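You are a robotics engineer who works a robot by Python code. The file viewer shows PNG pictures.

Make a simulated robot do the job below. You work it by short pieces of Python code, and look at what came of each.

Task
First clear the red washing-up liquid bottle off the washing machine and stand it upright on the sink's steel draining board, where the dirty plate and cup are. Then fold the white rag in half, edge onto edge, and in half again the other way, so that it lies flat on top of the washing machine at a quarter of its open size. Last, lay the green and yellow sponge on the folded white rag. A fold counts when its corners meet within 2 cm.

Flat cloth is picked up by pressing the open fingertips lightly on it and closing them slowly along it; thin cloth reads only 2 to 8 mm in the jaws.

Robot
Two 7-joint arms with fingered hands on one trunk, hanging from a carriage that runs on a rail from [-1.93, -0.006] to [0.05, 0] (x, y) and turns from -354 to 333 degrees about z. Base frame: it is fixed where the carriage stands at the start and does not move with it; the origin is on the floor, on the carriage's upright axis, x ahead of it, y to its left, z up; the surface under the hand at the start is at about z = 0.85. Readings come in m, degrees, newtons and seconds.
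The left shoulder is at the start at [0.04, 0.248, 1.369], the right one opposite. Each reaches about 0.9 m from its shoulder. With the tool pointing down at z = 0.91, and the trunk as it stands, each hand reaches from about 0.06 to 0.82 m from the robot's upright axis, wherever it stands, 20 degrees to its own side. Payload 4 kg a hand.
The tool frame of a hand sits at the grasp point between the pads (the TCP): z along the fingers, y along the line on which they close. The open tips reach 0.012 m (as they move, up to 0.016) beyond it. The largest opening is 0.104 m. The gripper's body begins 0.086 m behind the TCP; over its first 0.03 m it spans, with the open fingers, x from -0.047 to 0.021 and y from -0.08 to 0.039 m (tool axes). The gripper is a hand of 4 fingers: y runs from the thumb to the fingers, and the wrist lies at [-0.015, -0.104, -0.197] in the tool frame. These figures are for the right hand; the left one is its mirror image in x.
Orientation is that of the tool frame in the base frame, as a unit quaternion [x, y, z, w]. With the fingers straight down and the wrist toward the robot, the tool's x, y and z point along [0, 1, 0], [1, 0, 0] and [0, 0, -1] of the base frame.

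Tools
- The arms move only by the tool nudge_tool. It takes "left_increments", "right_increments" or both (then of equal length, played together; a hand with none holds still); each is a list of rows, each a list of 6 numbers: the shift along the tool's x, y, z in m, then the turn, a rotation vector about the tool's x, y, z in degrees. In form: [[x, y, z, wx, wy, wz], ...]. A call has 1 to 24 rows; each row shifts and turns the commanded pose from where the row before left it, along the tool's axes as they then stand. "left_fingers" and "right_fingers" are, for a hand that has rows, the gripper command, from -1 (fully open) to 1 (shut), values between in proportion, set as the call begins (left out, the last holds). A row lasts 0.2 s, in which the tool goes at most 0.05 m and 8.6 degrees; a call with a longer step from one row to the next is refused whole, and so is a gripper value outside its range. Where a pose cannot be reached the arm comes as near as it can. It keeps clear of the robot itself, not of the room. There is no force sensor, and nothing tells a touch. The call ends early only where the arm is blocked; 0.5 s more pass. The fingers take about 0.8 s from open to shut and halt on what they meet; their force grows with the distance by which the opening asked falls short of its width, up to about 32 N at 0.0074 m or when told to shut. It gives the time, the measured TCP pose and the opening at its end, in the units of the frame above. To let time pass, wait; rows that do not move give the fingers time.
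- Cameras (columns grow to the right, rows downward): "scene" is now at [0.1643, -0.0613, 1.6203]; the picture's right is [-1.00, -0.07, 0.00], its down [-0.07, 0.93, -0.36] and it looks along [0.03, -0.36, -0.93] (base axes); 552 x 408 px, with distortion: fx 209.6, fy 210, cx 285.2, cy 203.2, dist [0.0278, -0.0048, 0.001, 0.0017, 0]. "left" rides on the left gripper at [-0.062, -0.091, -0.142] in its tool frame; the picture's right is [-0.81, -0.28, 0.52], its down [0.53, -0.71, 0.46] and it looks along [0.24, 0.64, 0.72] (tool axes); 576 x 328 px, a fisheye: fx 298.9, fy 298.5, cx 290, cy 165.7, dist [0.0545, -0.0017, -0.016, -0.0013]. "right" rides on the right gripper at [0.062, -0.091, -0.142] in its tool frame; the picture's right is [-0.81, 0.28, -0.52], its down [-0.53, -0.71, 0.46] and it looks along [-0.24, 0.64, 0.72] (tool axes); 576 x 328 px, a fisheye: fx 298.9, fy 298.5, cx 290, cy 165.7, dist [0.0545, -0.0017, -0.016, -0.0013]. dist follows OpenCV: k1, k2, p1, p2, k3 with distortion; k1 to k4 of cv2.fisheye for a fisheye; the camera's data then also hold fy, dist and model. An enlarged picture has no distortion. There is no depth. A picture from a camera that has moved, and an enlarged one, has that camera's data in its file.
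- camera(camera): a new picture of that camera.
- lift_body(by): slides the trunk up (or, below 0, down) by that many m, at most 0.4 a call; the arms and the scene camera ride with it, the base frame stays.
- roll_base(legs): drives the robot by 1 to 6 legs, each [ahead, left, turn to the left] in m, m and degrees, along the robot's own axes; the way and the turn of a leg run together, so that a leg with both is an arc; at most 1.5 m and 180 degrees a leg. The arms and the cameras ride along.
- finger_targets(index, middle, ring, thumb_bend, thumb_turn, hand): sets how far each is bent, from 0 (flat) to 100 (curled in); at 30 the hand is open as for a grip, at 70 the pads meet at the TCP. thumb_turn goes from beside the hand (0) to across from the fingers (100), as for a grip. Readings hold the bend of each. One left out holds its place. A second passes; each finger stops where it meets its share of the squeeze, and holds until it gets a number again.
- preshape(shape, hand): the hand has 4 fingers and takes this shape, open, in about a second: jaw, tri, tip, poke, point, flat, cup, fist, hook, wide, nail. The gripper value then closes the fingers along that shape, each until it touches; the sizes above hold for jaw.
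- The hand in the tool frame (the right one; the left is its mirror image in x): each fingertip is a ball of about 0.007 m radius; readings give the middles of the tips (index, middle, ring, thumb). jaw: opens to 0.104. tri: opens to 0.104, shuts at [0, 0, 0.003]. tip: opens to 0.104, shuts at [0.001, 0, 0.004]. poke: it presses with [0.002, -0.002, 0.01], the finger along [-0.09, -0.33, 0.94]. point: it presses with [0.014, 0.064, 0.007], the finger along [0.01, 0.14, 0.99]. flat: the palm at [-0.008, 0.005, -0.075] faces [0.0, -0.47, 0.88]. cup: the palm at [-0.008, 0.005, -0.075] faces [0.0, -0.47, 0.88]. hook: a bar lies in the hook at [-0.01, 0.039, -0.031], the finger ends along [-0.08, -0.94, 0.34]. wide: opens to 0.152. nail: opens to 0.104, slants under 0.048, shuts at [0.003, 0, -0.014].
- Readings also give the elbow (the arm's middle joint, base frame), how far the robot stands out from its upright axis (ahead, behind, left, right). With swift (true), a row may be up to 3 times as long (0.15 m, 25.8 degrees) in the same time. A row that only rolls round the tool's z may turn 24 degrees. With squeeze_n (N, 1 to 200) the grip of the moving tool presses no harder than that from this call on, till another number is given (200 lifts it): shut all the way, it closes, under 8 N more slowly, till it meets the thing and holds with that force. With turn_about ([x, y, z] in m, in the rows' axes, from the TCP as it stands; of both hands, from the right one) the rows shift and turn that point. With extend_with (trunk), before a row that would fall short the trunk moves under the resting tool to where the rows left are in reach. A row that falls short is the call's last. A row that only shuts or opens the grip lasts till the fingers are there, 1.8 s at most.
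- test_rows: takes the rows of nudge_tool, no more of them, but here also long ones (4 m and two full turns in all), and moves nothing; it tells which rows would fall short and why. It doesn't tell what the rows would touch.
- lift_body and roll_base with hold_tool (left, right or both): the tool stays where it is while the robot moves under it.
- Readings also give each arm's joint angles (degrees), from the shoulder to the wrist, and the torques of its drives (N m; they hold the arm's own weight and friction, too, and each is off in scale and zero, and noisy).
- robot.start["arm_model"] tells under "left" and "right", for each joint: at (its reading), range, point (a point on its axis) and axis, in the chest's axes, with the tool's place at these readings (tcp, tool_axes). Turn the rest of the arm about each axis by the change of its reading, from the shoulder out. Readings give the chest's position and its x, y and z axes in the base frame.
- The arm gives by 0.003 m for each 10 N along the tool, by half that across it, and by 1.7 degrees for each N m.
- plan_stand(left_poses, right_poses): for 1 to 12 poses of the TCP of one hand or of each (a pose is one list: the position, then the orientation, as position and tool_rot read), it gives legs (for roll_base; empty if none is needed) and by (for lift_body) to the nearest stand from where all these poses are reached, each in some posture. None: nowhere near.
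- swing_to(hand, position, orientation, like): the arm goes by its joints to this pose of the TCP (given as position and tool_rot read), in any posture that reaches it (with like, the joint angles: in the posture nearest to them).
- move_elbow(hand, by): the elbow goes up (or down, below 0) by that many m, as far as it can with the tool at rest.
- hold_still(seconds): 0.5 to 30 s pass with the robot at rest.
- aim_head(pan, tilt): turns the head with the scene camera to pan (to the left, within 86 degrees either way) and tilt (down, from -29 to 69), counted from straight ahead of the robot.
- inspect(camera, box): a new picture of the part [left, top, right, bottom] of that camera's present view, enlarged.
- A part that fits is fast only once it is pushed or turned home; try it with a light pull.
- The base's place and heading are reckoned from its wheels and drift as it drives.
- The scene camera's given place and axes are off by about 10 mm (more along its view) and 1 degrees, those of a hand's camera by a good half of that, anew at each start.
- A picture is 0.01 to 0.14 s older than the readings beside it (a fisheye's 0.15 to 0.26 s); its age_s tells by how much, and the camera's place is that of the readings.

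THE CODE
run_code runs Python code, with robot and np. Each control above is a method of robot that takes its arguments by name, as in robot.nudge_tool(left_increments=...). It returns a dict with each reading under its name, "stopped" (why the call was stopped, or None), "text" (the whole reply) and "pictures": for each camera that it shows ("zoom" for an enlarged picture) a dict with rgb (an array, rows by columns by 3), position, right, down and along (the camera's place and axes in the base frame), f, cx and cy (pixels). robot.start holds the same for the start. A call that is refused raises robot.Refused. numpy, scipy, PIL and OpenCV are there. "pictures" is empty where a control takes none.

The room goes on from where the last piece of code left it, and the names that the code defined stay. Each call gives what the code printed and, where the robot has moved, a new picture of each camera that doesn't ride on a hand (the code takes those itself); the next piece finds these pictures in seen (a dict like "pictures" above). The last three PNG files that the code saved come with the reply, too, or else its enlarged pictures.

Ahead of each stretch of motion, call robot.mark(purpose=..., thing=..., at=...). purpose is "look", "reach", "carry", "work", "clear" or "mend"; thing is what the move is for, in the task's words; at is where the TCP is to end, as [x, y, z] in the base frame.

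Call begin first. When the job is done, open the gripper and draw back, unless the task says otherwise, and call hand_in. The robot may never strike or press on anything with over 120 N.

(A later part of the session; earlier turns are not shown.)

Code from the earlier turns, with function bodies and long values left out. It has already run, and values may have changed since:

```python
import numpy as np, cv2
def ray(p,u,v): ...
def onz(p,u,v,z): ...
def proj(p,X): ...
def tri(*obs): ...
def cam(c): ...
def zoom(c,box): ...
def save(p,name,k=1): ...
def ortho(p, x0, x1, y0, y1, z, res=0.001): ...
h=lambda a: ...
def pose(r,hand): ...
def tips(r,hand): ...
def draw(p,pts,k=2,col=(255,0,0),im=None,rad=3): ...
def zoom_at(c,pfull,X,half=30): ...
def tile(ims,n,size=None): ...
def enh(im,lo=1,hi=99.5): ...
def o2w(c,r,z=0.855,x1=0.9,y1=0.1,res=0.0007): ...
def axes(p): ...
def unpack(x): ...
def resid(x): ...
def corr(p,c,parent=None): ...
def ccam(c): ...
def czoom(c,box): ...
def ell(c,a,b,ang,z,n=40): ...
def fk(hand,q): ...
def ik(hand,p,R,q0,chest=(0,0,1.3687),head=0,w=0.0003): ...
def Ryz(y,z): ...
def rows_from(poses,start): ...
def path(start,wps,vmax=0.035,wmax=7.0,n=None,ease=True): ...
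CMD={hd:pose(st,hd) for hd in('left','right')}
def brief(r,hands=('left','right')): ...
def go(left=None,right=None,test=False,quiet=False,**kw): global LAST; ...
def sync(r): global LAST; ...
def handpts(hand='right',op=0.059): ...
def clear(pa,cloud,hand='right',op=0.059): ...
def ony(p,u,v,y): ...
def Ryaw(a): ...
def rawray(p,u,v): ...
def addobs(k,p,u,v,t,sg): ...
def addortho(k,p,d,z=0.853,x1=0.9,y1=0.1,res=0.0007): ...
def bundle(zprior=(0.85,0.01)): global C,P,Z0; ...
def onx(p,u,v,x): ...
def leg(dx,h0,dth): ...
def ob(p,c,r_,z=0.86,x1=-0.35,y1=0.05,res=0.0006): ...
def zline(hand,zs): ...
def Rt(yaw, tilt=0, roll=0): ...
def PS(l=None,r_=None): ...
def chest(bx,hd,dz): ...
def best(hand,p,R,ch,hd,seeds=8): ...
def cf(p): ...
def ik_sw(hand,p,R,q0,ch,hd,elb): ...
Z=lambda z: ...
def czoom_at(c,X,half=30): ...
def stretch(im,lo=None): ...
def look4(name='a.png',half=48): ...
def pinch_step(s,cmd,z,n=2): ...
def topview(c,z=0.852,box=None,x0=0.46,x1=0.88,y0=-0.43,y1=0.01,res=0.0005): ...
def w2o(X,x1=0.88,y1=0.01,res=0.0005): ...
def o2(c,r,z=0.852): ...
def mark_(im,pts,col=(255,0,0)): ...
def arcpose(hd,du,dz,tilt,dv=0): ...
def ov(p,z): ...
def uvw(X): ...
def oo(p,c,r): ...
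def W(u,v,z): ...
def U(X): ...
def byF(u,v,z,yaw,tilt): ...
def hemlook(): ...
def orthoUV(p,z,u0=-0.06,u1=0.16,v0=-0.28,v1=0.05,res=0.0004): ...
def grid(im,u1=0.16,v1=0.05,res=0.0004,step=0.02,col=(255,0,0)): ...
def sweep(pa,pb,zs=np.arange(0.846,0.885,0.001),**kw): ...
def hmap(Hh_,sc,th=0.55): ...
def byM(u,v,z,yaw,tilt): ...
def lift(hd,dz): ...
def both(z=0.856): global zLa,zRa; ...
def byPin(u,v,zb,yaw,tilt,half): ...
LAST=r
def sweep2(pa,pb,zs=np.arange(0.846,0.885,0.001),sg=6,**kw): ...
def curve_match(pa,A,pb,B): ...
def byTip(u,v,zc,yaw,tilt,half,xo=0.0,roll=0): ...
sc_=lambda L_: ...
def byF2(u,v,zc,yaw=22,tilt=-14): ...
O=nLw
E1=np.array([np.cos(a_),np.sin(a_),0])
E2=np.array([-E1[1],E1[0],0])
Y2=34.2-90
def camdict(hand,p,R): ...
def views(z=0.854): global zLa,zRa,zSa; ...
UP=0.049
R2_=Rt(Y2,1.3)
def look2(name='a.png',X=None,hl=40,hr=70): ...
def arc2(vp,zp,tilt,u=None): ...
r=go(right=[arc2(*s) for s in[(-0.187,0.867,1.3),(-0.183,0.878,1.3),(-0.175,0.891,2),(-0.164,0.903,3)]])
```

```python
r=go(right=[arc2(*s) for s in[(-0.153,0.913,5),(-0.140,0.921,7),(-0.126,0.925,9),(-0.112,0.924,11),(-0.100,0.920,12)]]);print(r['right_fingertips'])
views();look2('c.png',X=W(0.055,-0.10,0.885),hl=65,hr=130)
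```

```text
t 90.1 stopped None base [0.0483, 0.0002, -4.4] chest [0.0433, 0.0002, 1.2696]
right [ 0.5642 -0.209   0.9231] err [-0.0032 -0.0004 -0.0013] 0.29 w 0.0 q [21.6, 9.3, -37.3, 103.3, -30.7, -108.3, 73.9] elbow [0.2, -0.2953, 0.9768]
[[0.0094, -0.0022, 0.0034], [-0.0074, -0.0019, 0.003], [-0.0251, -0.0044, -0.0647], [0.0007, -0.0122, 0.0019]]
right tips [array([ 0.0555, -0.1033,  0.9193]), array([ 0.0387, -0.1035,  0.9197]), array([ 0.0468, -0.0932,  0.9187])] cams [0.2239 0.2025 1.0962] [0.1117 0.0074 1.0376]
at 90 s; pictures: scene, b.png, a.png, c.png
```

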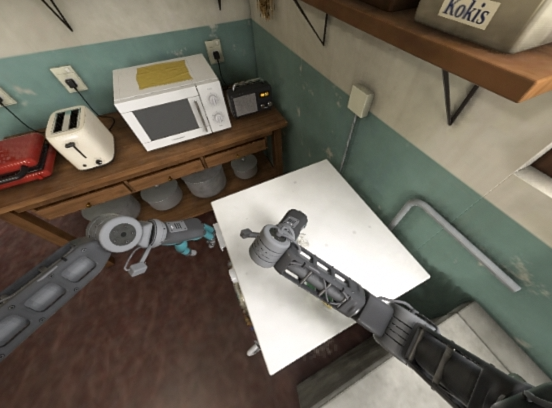

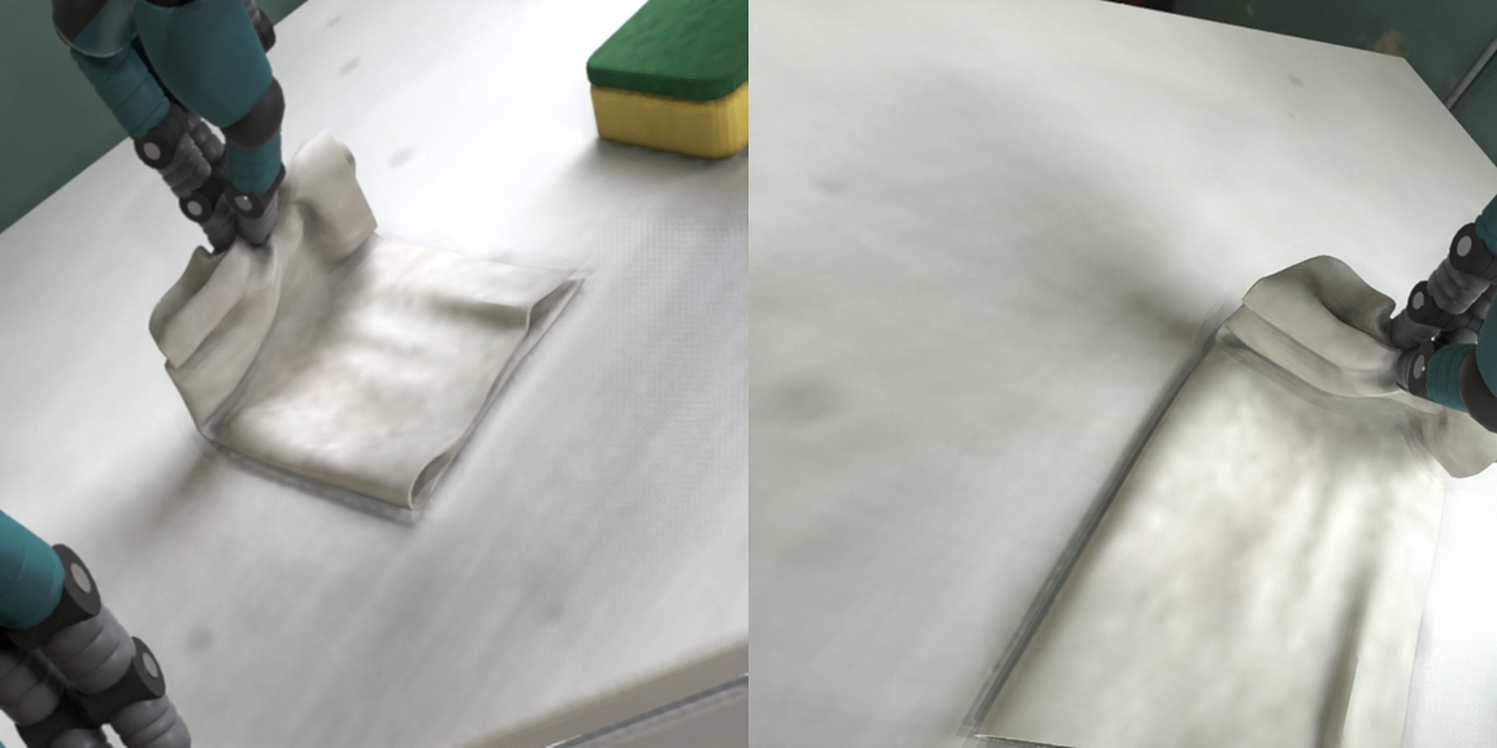

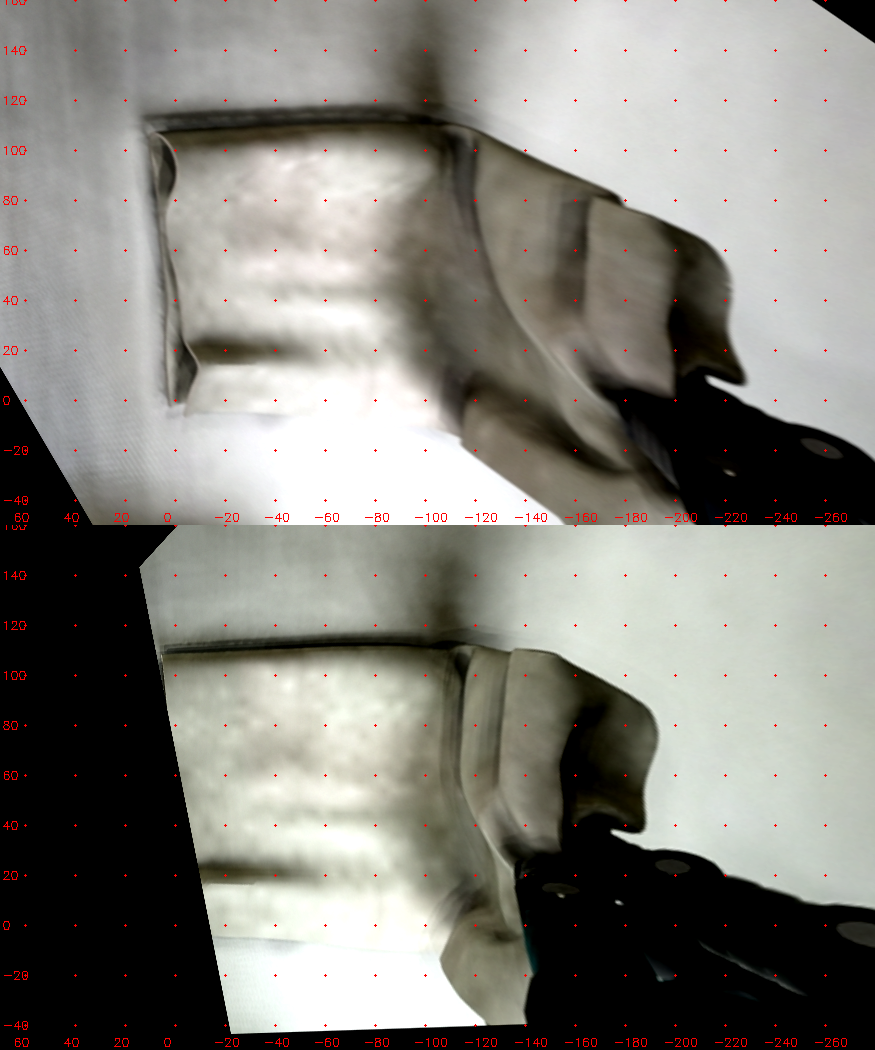

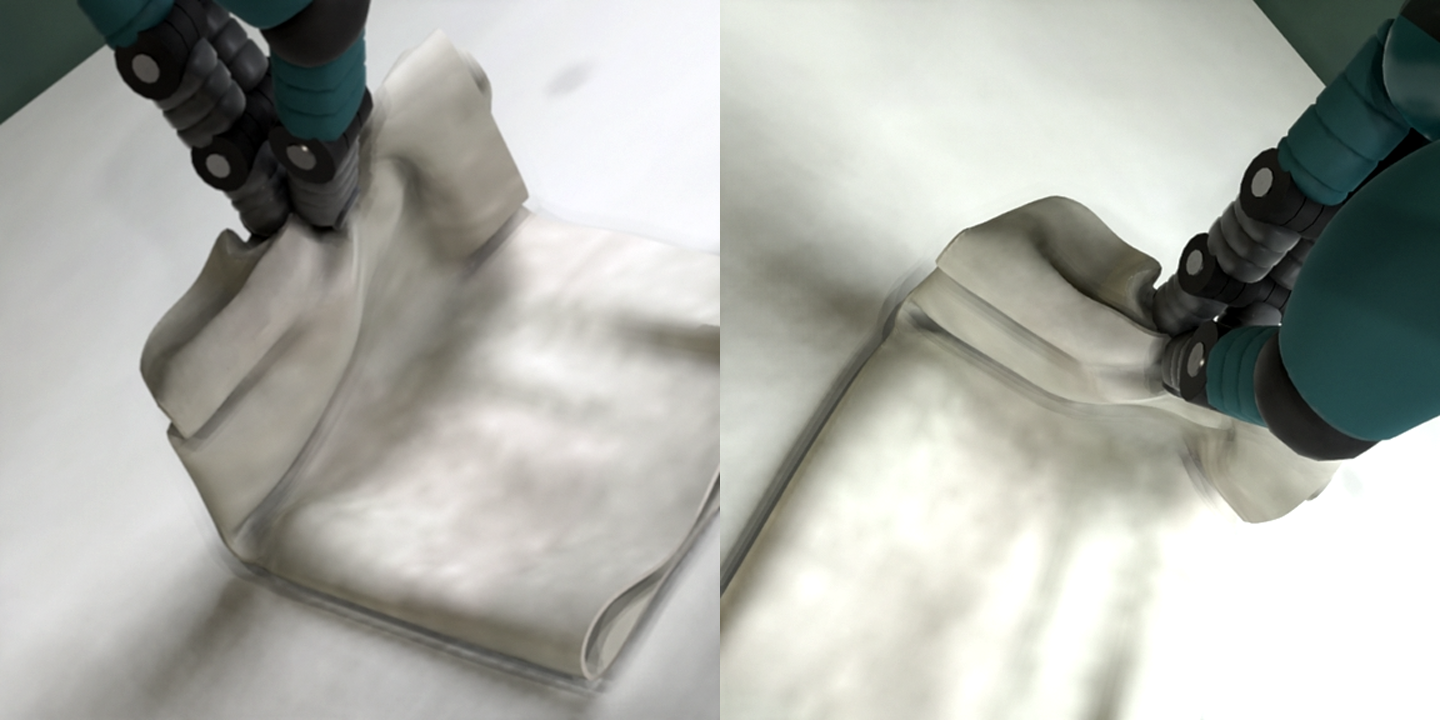

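```python
def arc2(vp,zp,tilt,dy=0,u=None):
    R=Rt(Y2+dy,tilt);return (W(UP if u is None else u,vp,zp)-R.apply([0,-0.007,0.003]),R)
pR=[arc2(*s) for s in[(-0.087,0.914,15,2),(-0.075,0.906,18,4),(-0.064,0.896,21,6),(-0.055,0.886,24,8)]]
t=go(right=pR+[arc2(-0.042,0.872,28,8)],test=True)
if 'fall short' not in t['text']:
    r=go(right=pR);print(r['right_fingertips'])
    views();look2('c.png',X=W(0.055,-0.06,0.872),hl=65,hr=130)
```

```text
every row is in reach
right fingertips at the last pose, as now bent (base frame): [[0.54, -0.153, 0.873], [0.527, -0.164, 0.873], [0.492, -0.151, 0.932], [0.527, -0.151, 0.869]]
t 91.3 stopped None base [0.0483, 0.0003, -4.5] chest [0.0432, 0.0001, 1.2696]
right [ 0.5385 -0.1697  0.8907] err [-0.0036  0.0004 -0.0009] 0.3 w 0.0 q [17.2, 12.4, -50.2, 103.6, -41.5, -102.7, 80.6] elbow [0.1747, -0.3073, 0.9679]
[[0.0094, -0.0022, 0.0034], [-0.0074, -0.0019, 0.003], [-0.0251, -0.0044, -0.0647], [0.0007, -0.0122, 0.0019]]
right tips [array([ 0.0562, -0.0558,  0.8867]), array([ 0.0396, -0.0583,  0.8872]), array([ 0.0462, -0.0474,  0.884 ])] cams [0.2239 0.2025 1.0961] [0.0926 0.0842 0.9782]
at 91 s; pictures: scene, b.png, a.png, c.png
```

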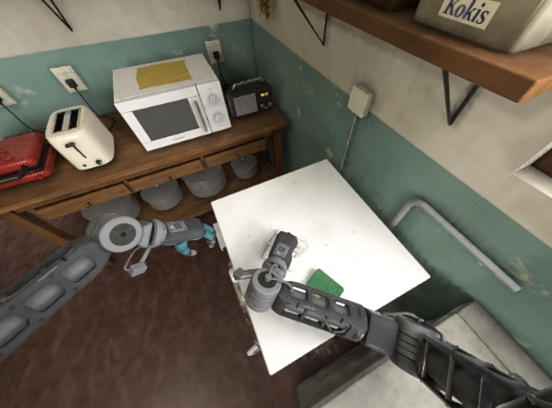

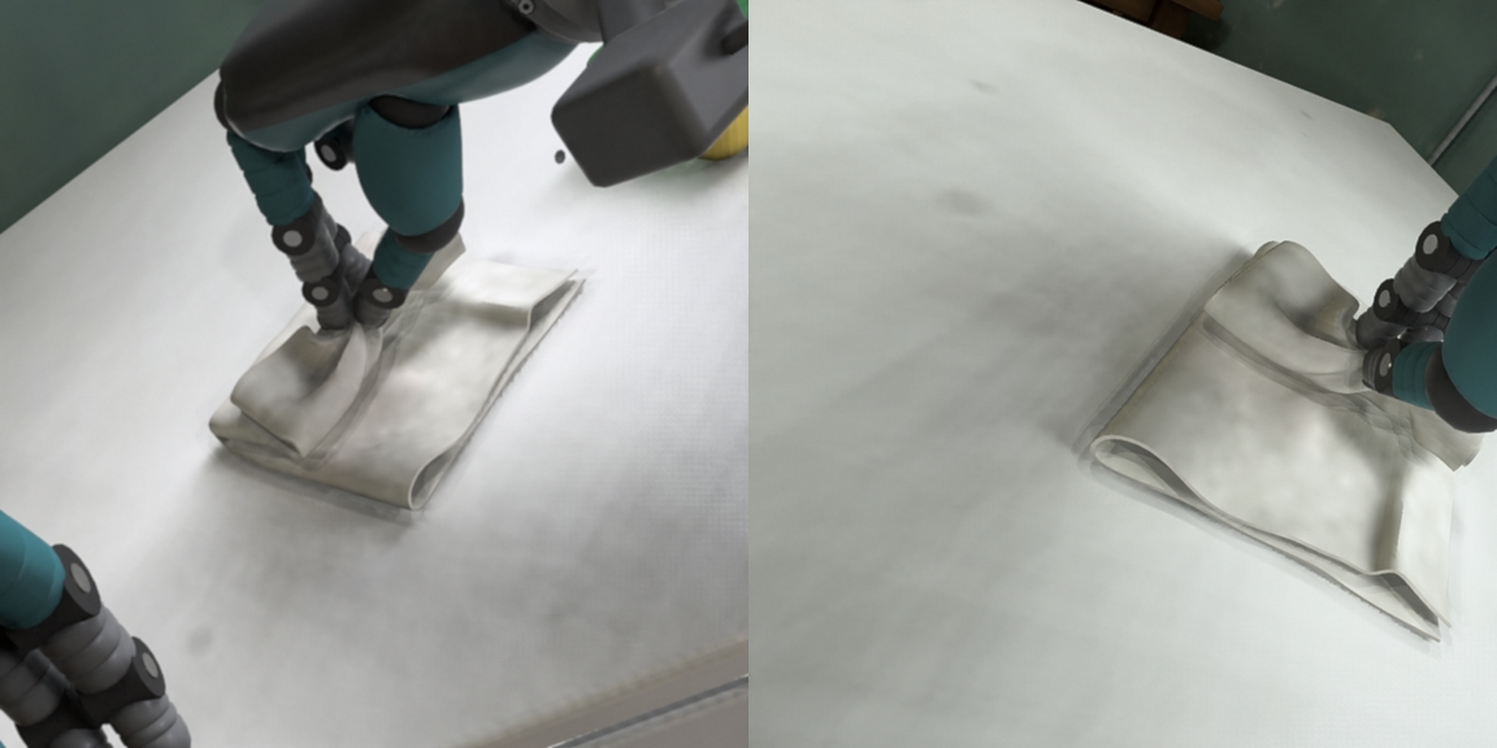

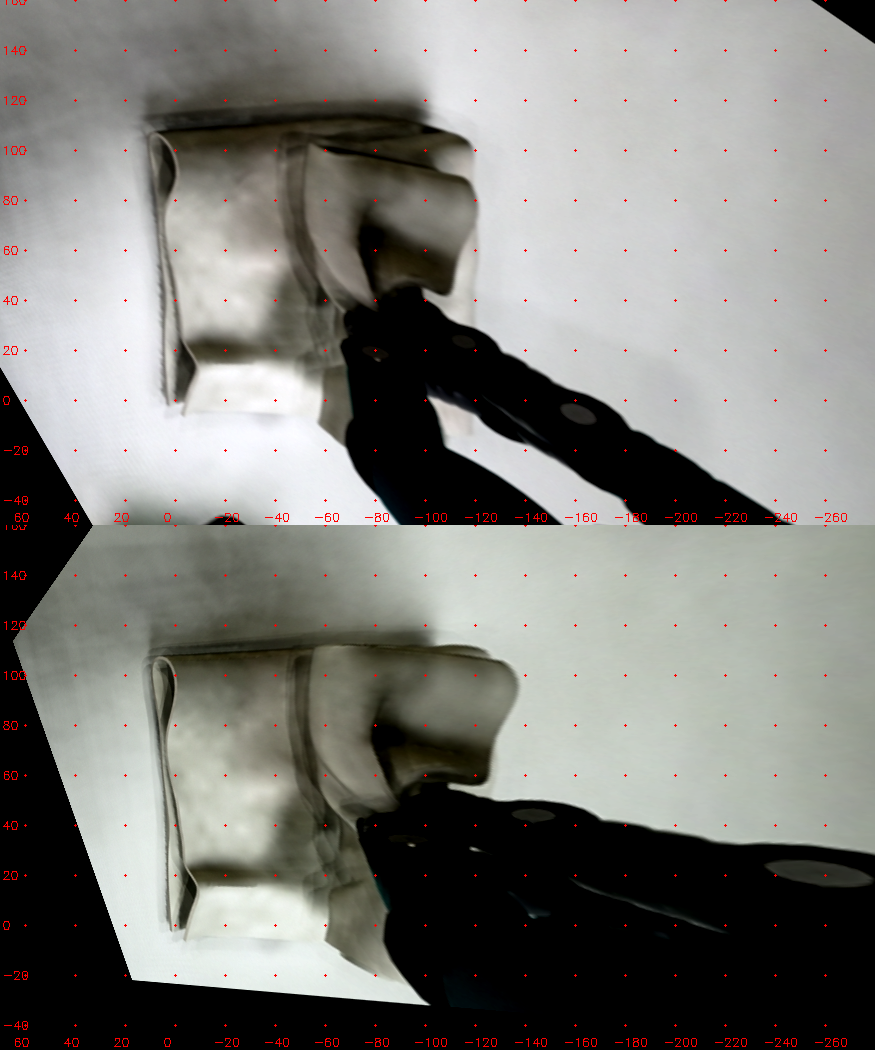

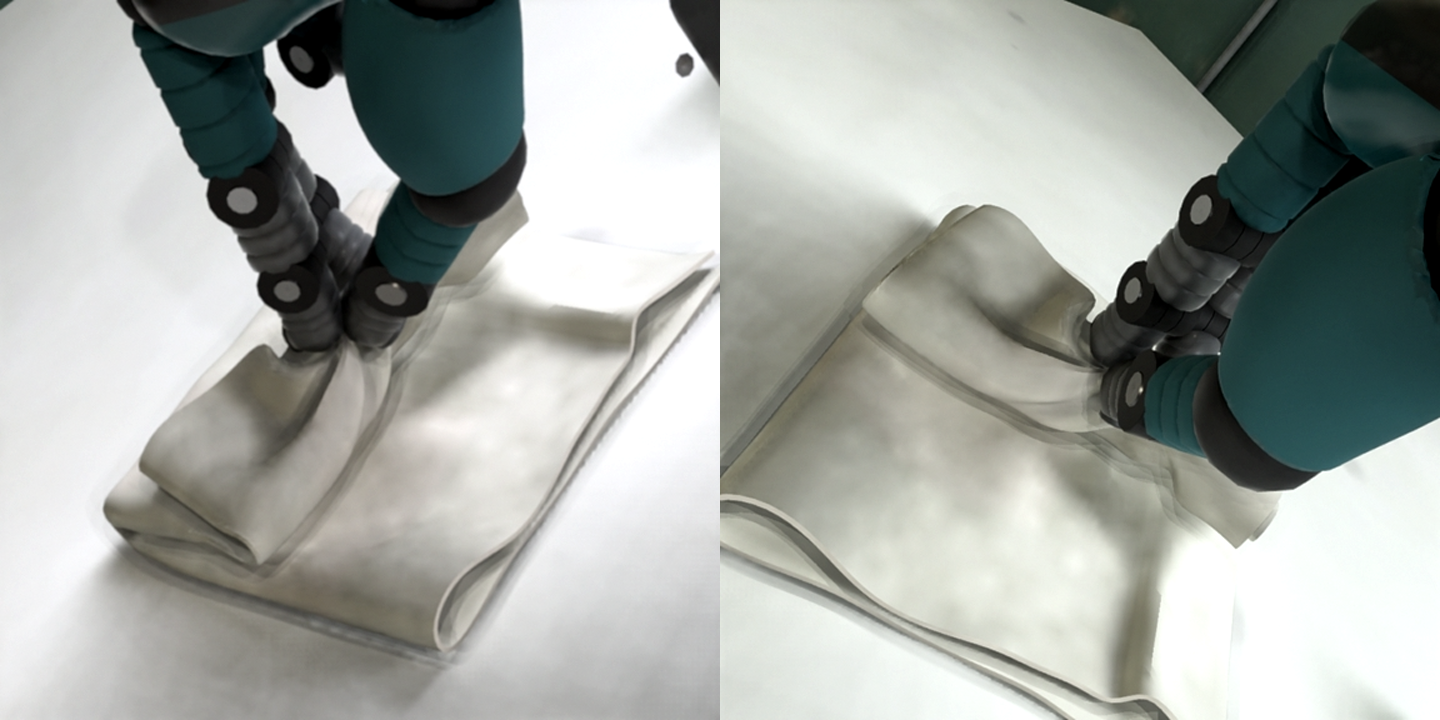

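```python
r=go(right=[arc2(*s) for s in[(-0.049,0.881,25,6),(-0.044,0.877,25,4)]],quiet=True)
p,R=CMD['right']
r=go(right=[(p+Z(dz),R) for dz in(0.002,0.005,0.008,0.010)],right_fingers=0.2);print(r['right_fingertips'])
views();look2('c.png',X=W(0.055,-0.06,0.872),hl=65,hr=130)
```

```text
t 93.4 stopped None base [0.0483, 0.0002, -4.4] chest [0.0434, 0.0001, 1.2695]
right [ 0.5346 -0.1616  0.8925] err [-0.001  -0.0004 -0.0002] 0.3 w 0.0397 q [17.7, 9.2, -50.9, 100.9, -44.7, -106.6, 81.9] elbow [0.1809, -0.2875, 0.9648]
[[0.0077, 0.0278, 0.0044], [-0.0074, 0.0286, 0.0038], [-0.0247, -0.0069, -0.0552], [-0.0001, -0.0292, 0.0033]]
right tips [array([ 0.0579, -0.0753,  0.9004]), array([ 0.0429, -0.0768,  0.9013]), array([ 0.0464, -0.0239,  0.877 ])] cams [0.224  0.2026 1.0961] [0.103  0.0914 0.9773]
at 93 s; pictures: scene, b.png, a.png, c.png
```

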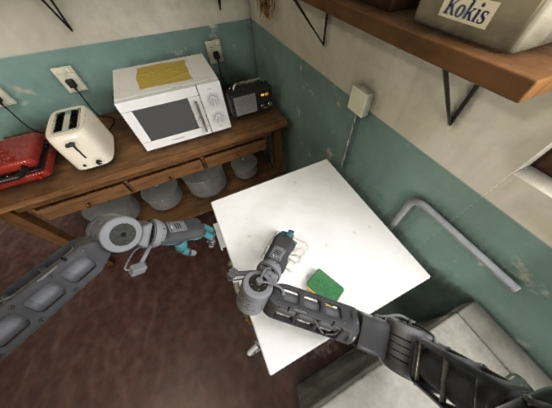

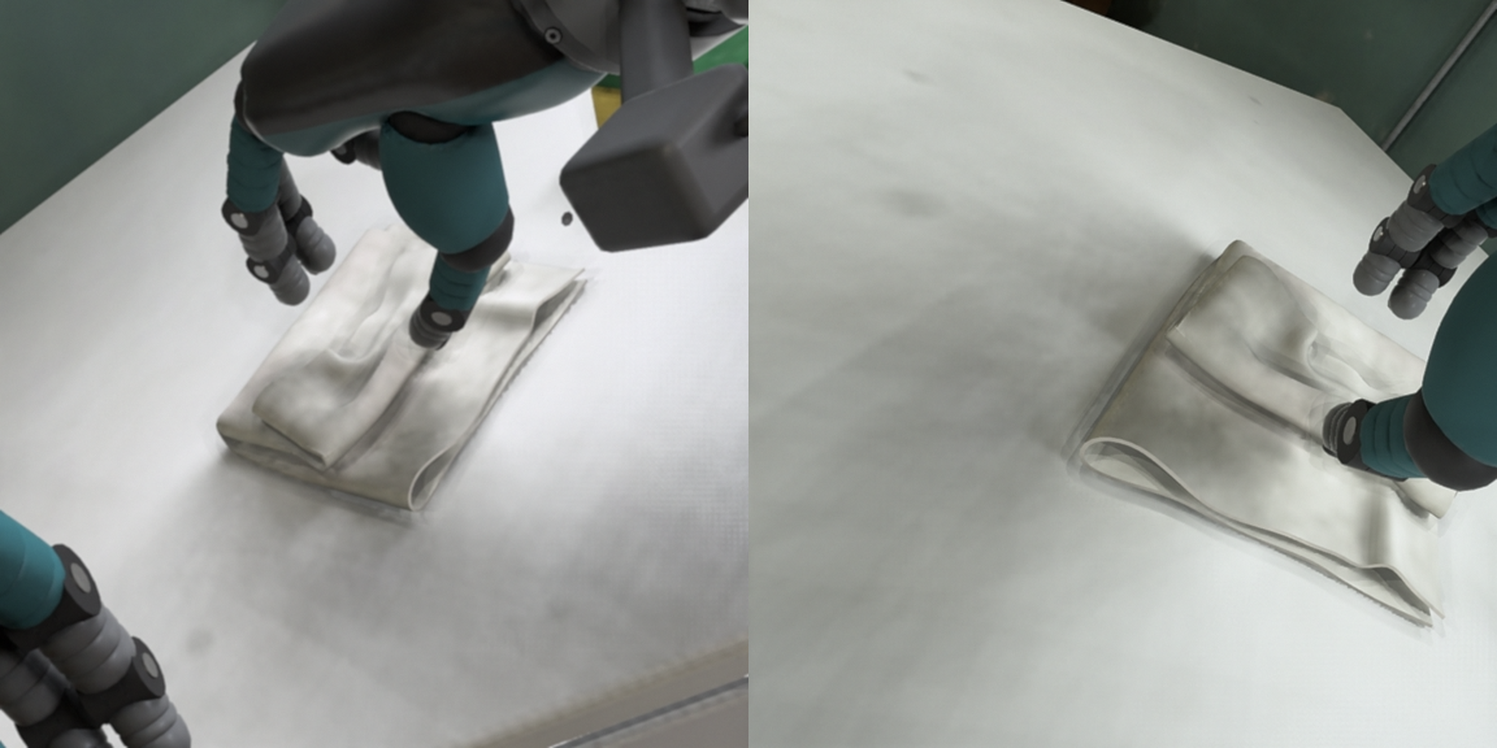

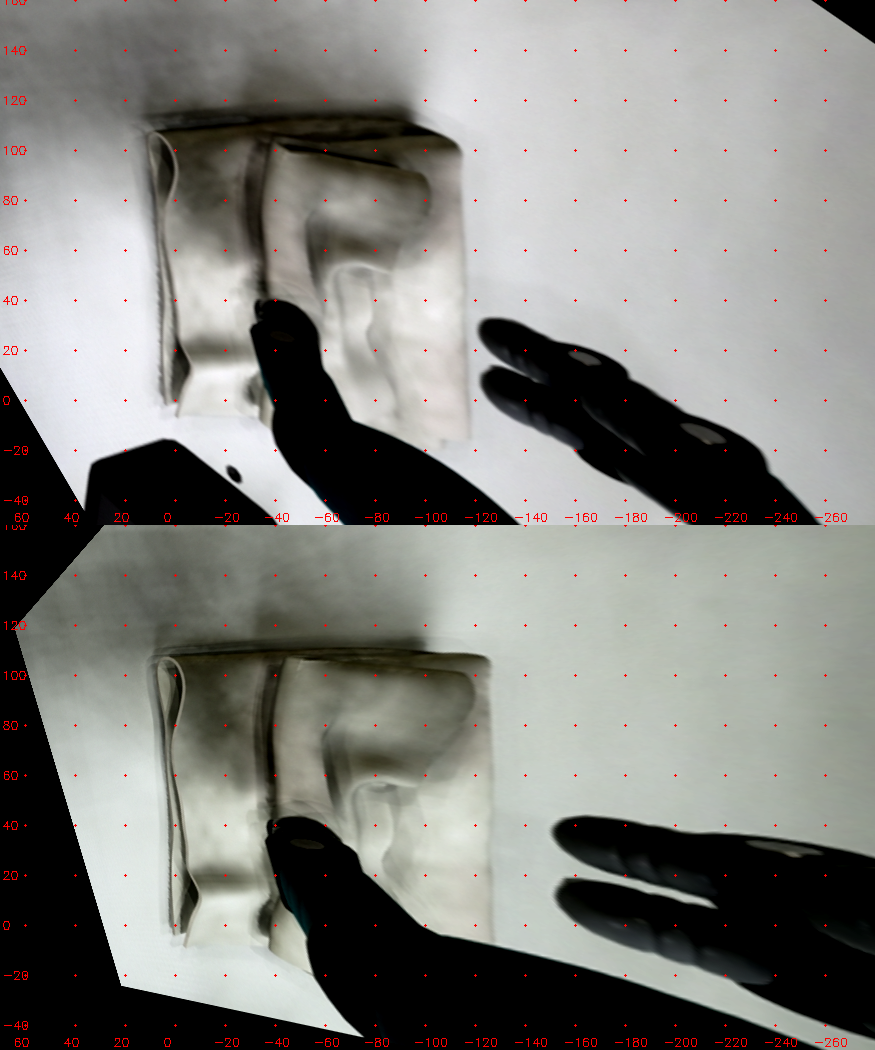

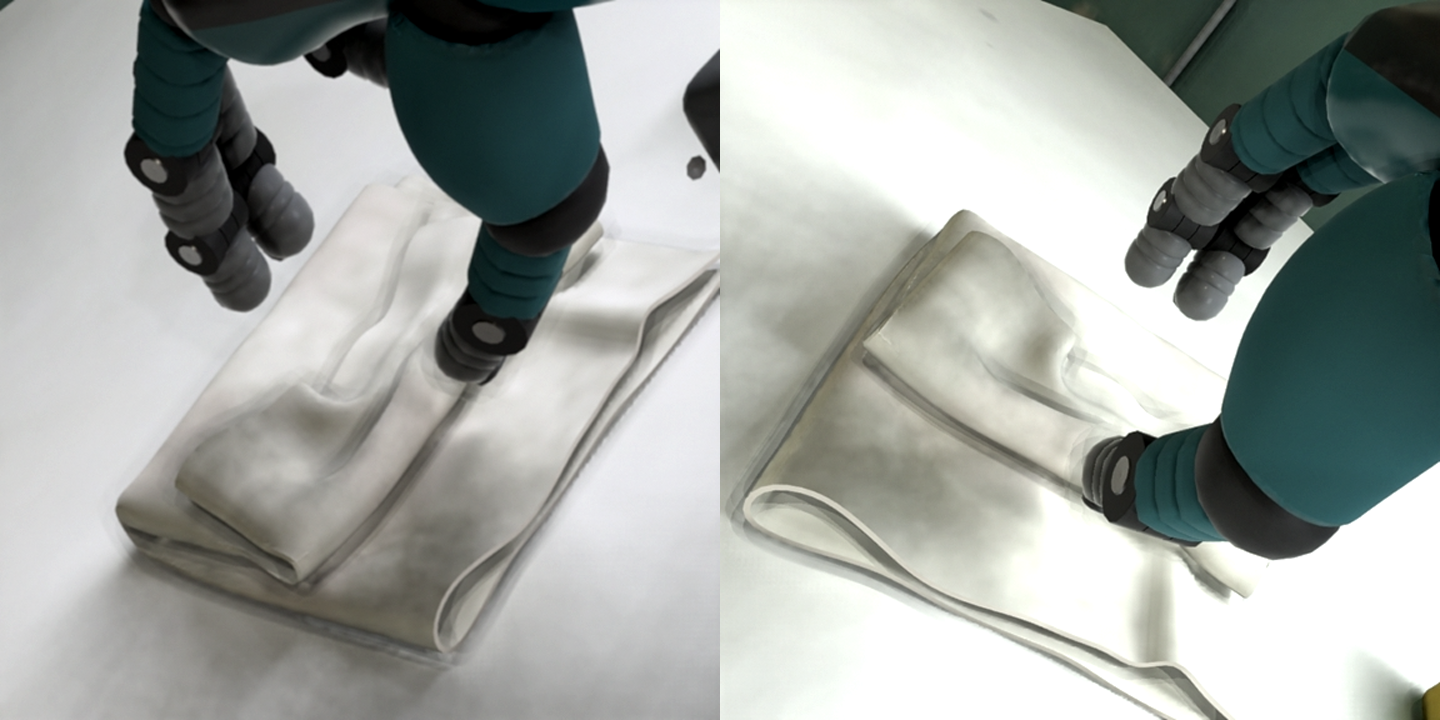

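```python
zLo,zRo=czoom_at('left',W(0.065,-0.065,0.872),45),czoom_at('right',W(0.065,-0.065,0.872),85)
p,R=CMD['right']
hv=byTip(0.065,-0.105,0.912,Y2,-8,0.0285)
pR=path(CMD['right'],[(p+Z(0.018),R),hv],n=7)
t=go(right=pR,test=True)
if 'fall short' not in t['text']:
    robot.mark(purpose='mend',thing='white rag',at=[float(v) for v in W(0.065,-0.02,0.89)])
    r=go(right=pR+pR[-1:])
    zLn,zRn=czoom_at('left',W(0.055,-0.06,0.868),52),czoom_at('right',W(0.055,-0.06,0.868),105)
    save(tile([stretch(q['rgb'],(70,250)) for q in(zLo,zRo,zLn,zRn)],2,(576,576)),'a.png',1.2)
    kw2=dict(u0=-0.03,u1=0.13,v0=-0.14,v1=0.03,res=0.00025)
    save(np.hstack([grid(stretch(orthoUV(q,0.868,**kw2),(80,250)),u1=0.13,v1=0.03,res=0.00025) for q in(zLn,zRn)]),'b.png')
    print([U(t) for t in tips(LAST,'right')[[0,1,3]]],U(zRn['position']))
```

```text
every row is in reach
right fingertips at the last pose, as now bent (base frame): [[0.585, -0.194, 0.911], [0.572, -0.203, 0.911], [0.543, -0.191, 0.974], [0.547, -0.152, 0.92]]
t 95.2 stopped None base [0.0483, 0.0002, -4.4] chest [0.0433, 0.0002, 1.27]
right [ 0.5637 -0.1748  0.9198] err [-0.0007  0.001  -0.0001] 0.38 w 0.0397 q [23.3, 1.9, -26.6, 100.0, -17.4, -111.8, 68.4] elbow [0.22, -0.257, 0.9812]
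[array([ 0.0728, -0.103 ,  0.9115]), array([ 0.0577, -0.104 ,  0.912 ]), array([ 0.0647, -0.0468,  0.9207])] [ 0.1283 -0.0107  1.0659]
at 95 s; pictures: scene, a.png, b.png
```

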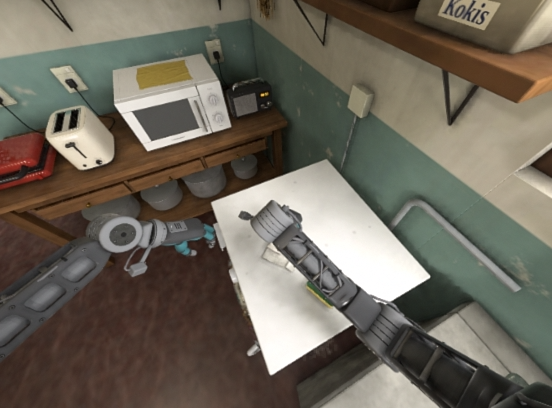

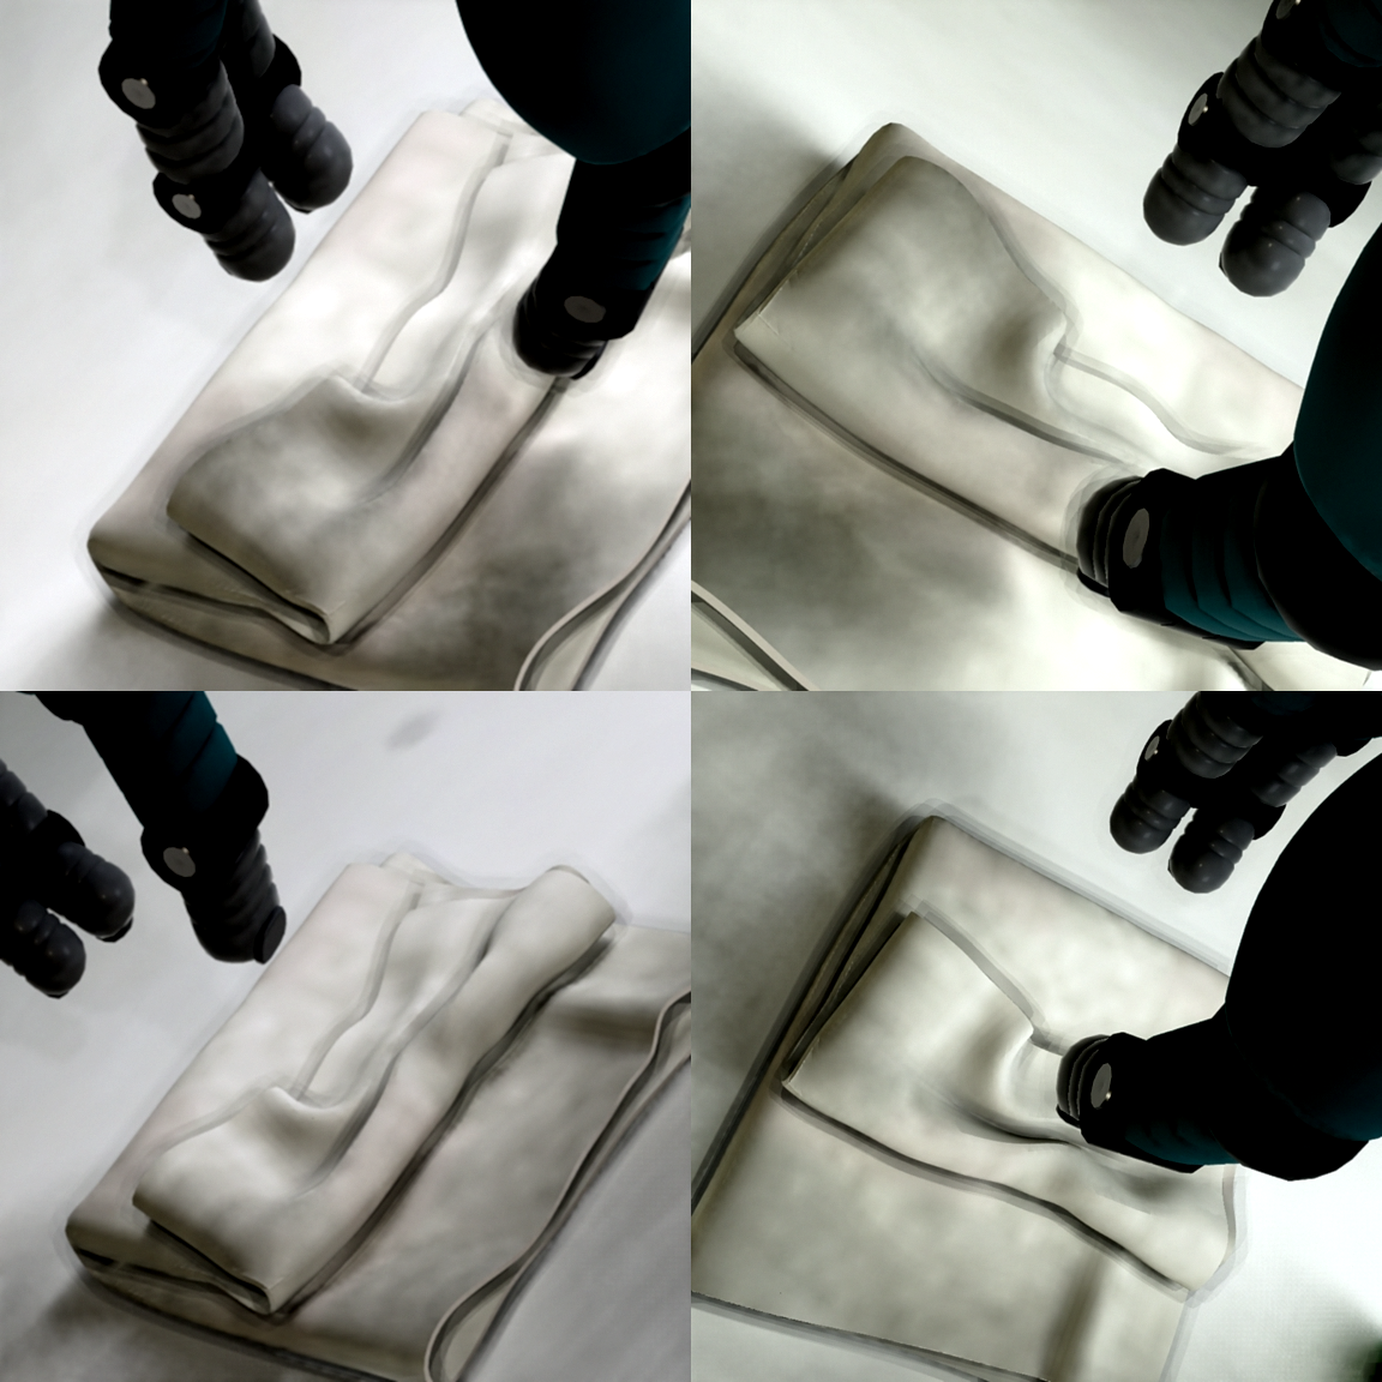

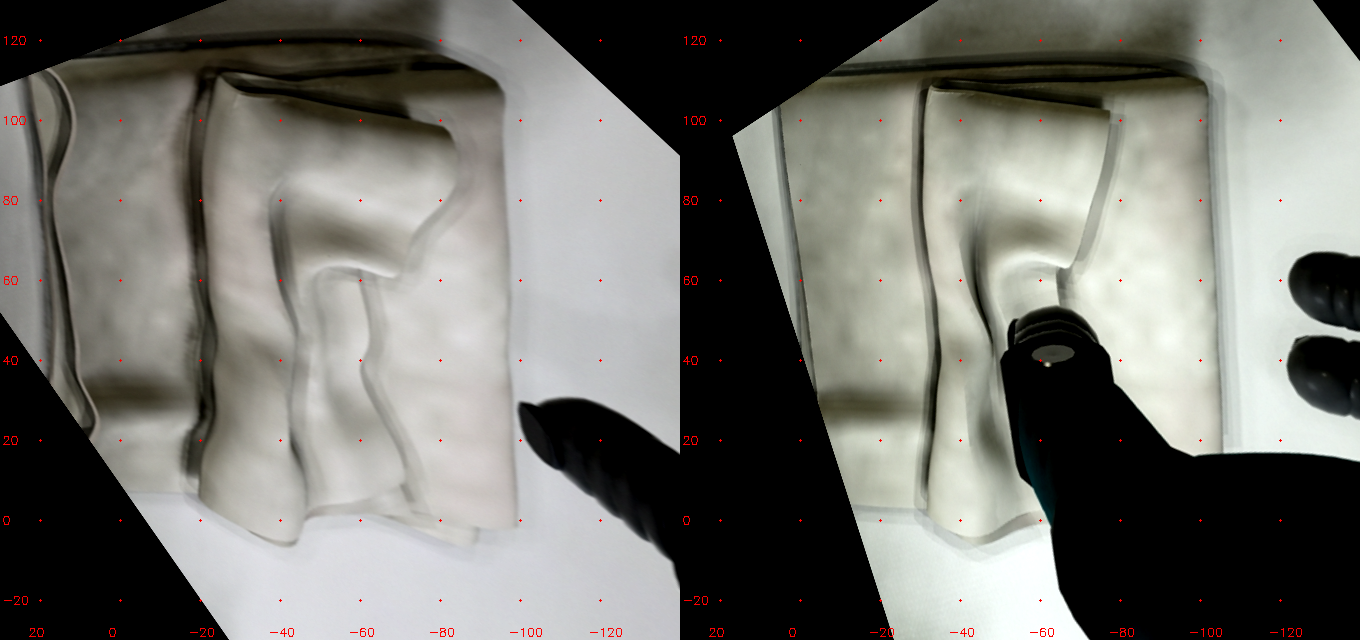

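```python
import inspect as _i
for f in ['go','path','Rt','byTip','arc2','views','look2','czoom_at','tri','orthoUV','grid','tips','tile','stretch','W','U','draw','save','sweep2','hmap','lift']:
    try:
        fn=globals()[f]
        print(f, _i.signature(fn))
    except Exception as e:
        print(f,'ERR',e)
print(O,E1,E2)
views()
```

```text
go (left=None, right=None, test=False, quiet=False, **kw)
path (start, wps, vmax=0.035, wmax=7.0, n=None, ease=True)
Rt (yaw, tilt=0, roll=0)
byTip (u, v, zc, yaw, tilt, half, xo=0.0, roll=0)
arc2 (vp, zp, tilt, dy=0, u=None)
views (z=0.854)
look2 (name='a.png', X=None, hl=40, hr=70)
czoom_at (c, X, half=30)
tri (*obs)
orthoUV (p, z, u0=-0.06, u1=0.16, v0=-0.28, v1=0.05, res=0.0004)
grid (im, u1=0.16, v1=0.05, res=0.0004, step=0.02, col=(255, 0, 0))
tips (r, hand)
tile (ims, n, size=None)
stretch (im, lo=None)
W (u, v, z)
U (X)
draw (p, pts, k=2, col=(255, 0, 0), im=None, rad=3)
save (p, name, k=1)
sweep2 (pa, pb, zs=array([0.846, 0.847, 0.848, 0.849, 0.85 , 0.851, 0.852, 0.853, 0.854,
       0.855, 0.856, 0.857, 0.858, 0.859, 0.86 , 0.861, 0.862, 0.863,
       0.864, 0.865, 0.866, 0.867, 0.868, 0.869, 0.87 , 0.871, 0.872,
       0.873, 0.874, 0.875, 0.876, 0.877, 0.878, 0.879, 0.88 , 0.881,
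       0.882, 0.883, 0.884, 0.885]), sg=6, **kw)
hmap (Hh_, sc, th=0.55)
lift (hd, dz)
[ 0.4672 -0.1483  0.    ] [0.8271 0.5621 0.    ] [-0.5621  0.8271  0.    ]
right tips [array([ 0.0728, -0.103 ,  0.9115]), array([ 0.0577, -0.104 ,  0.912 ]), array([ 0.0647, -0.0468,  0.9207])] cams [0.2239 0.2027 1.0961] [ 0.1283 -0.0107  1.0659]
at 95 s; pictures: b.png, a.png, c.png
```

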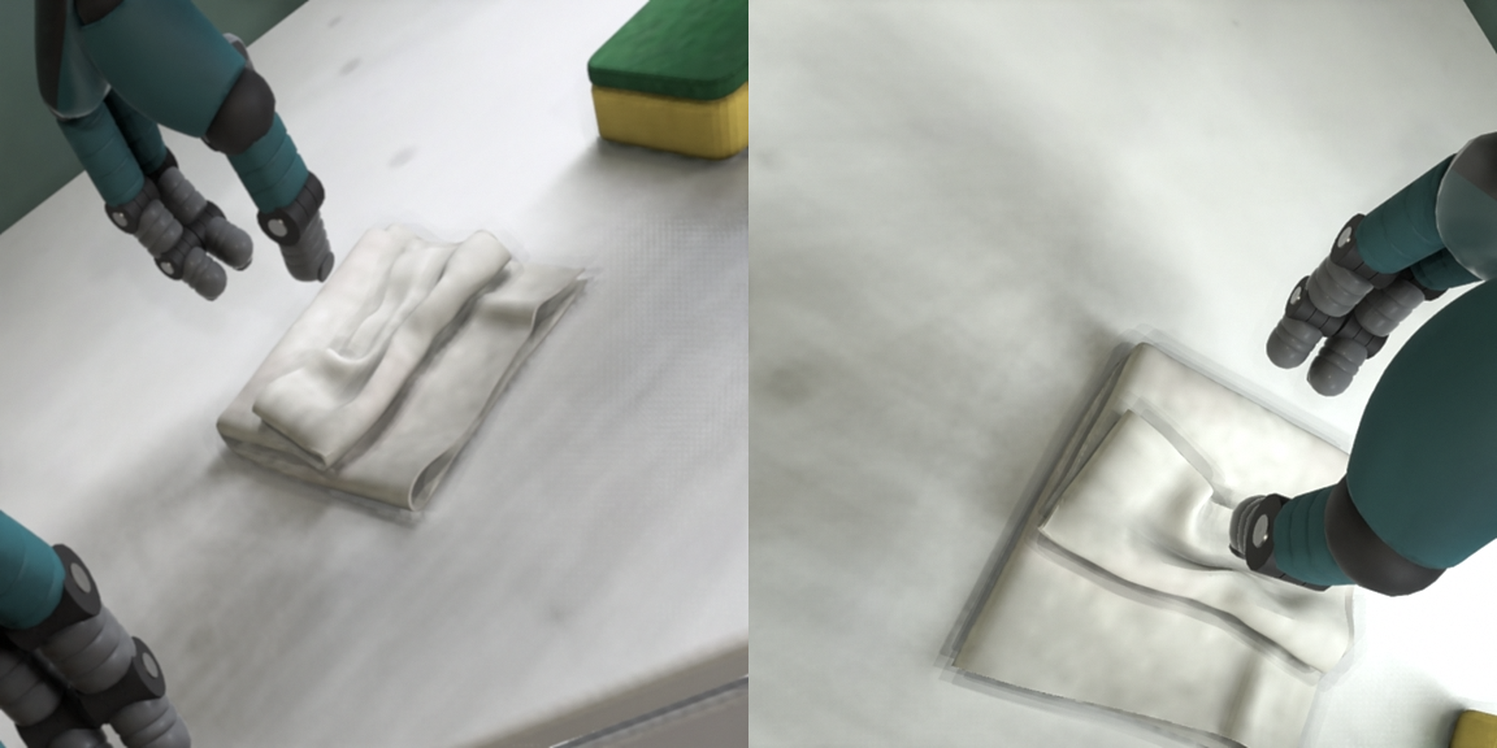

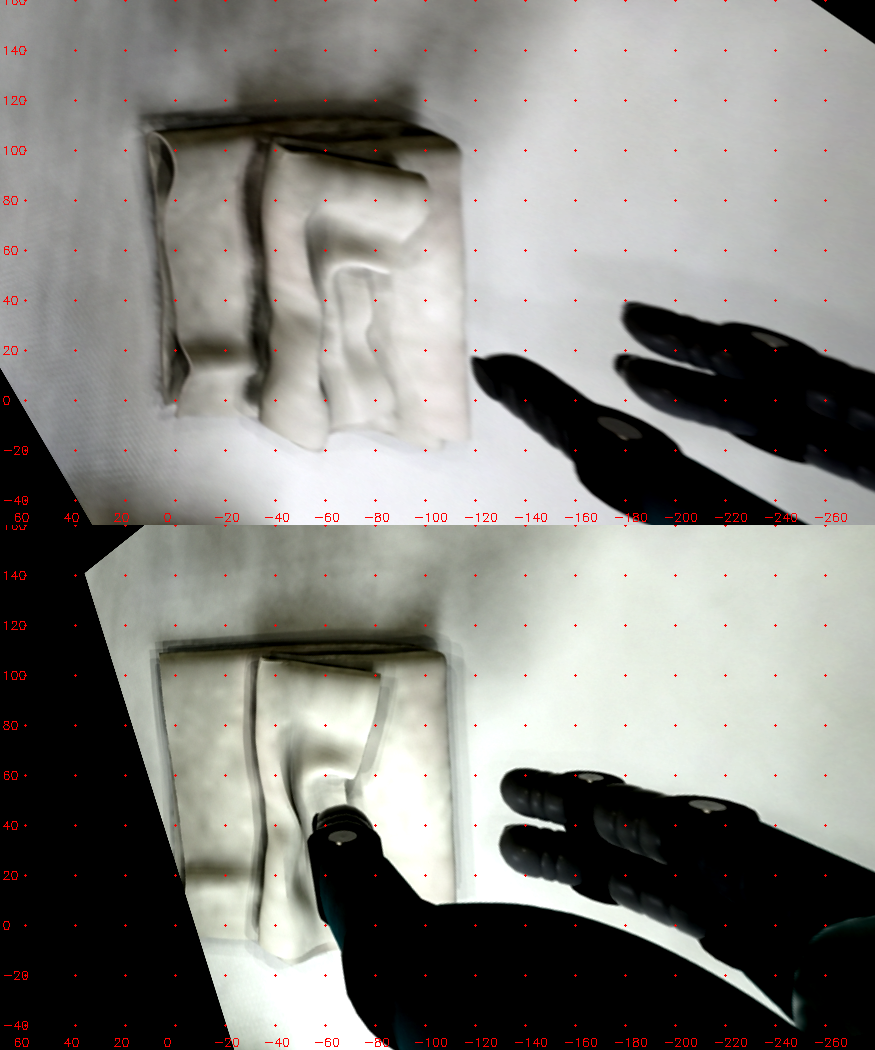

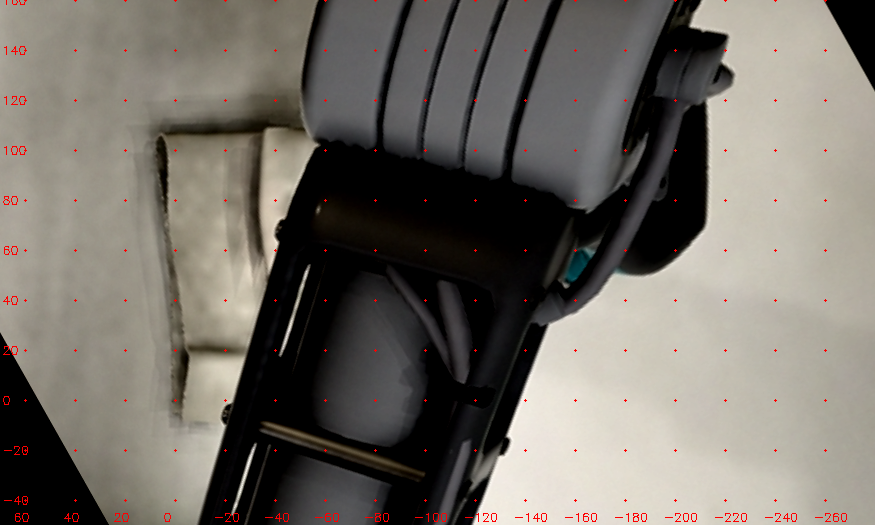

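```python
def t2(a,b,pa=None,pb=None):
    X=tri((pa,*a),(pb,*b))
    return X
k=1.2
for nm,a,b in [('arch',(272,1090-691),(1031-691,1029-691)),('tube corner',(135,1195-691),(913-691,912-691))]:
    X=tri((zLn,a[0]/k,a[1]/k),(zRn,b[0]/k,b[1]/k))
    print(nm,X)
    try: print(U(X[0] if isinstance(X,tuple) else X))
    except Exception as e: print(e)
Xc=W(0.07,-0.065,0.872)
zL=czoom_at('left',Xc,40); zR=czoom_at('right',Xc,55)
print(zL['rgb'].shape,zR['rgb'].shape)
from PIL import Image
Image.fromarray(zL['rgb']).resize((1152,1152),Image.BICUBIC).save('a.png')
Image.fromarray(zR['rgb']).resize((1152,1152),Image.BICUBIC).save('b.png')
```

```text
arch (array([ 0.5571, -0.1671,  0.87  ]), [0.0005, 0.0005])
[ 0.0638 -0.066   0.87  ]
tube corner (array([ 0.5928, -0.1529,  0.8748]), [0.0016, 0.0016])
[ 0.1014 -0.0744  0.8748]
(576, 576, 3) (576, 576, 3)
at 95 s; pictures: a.png, b.png
```

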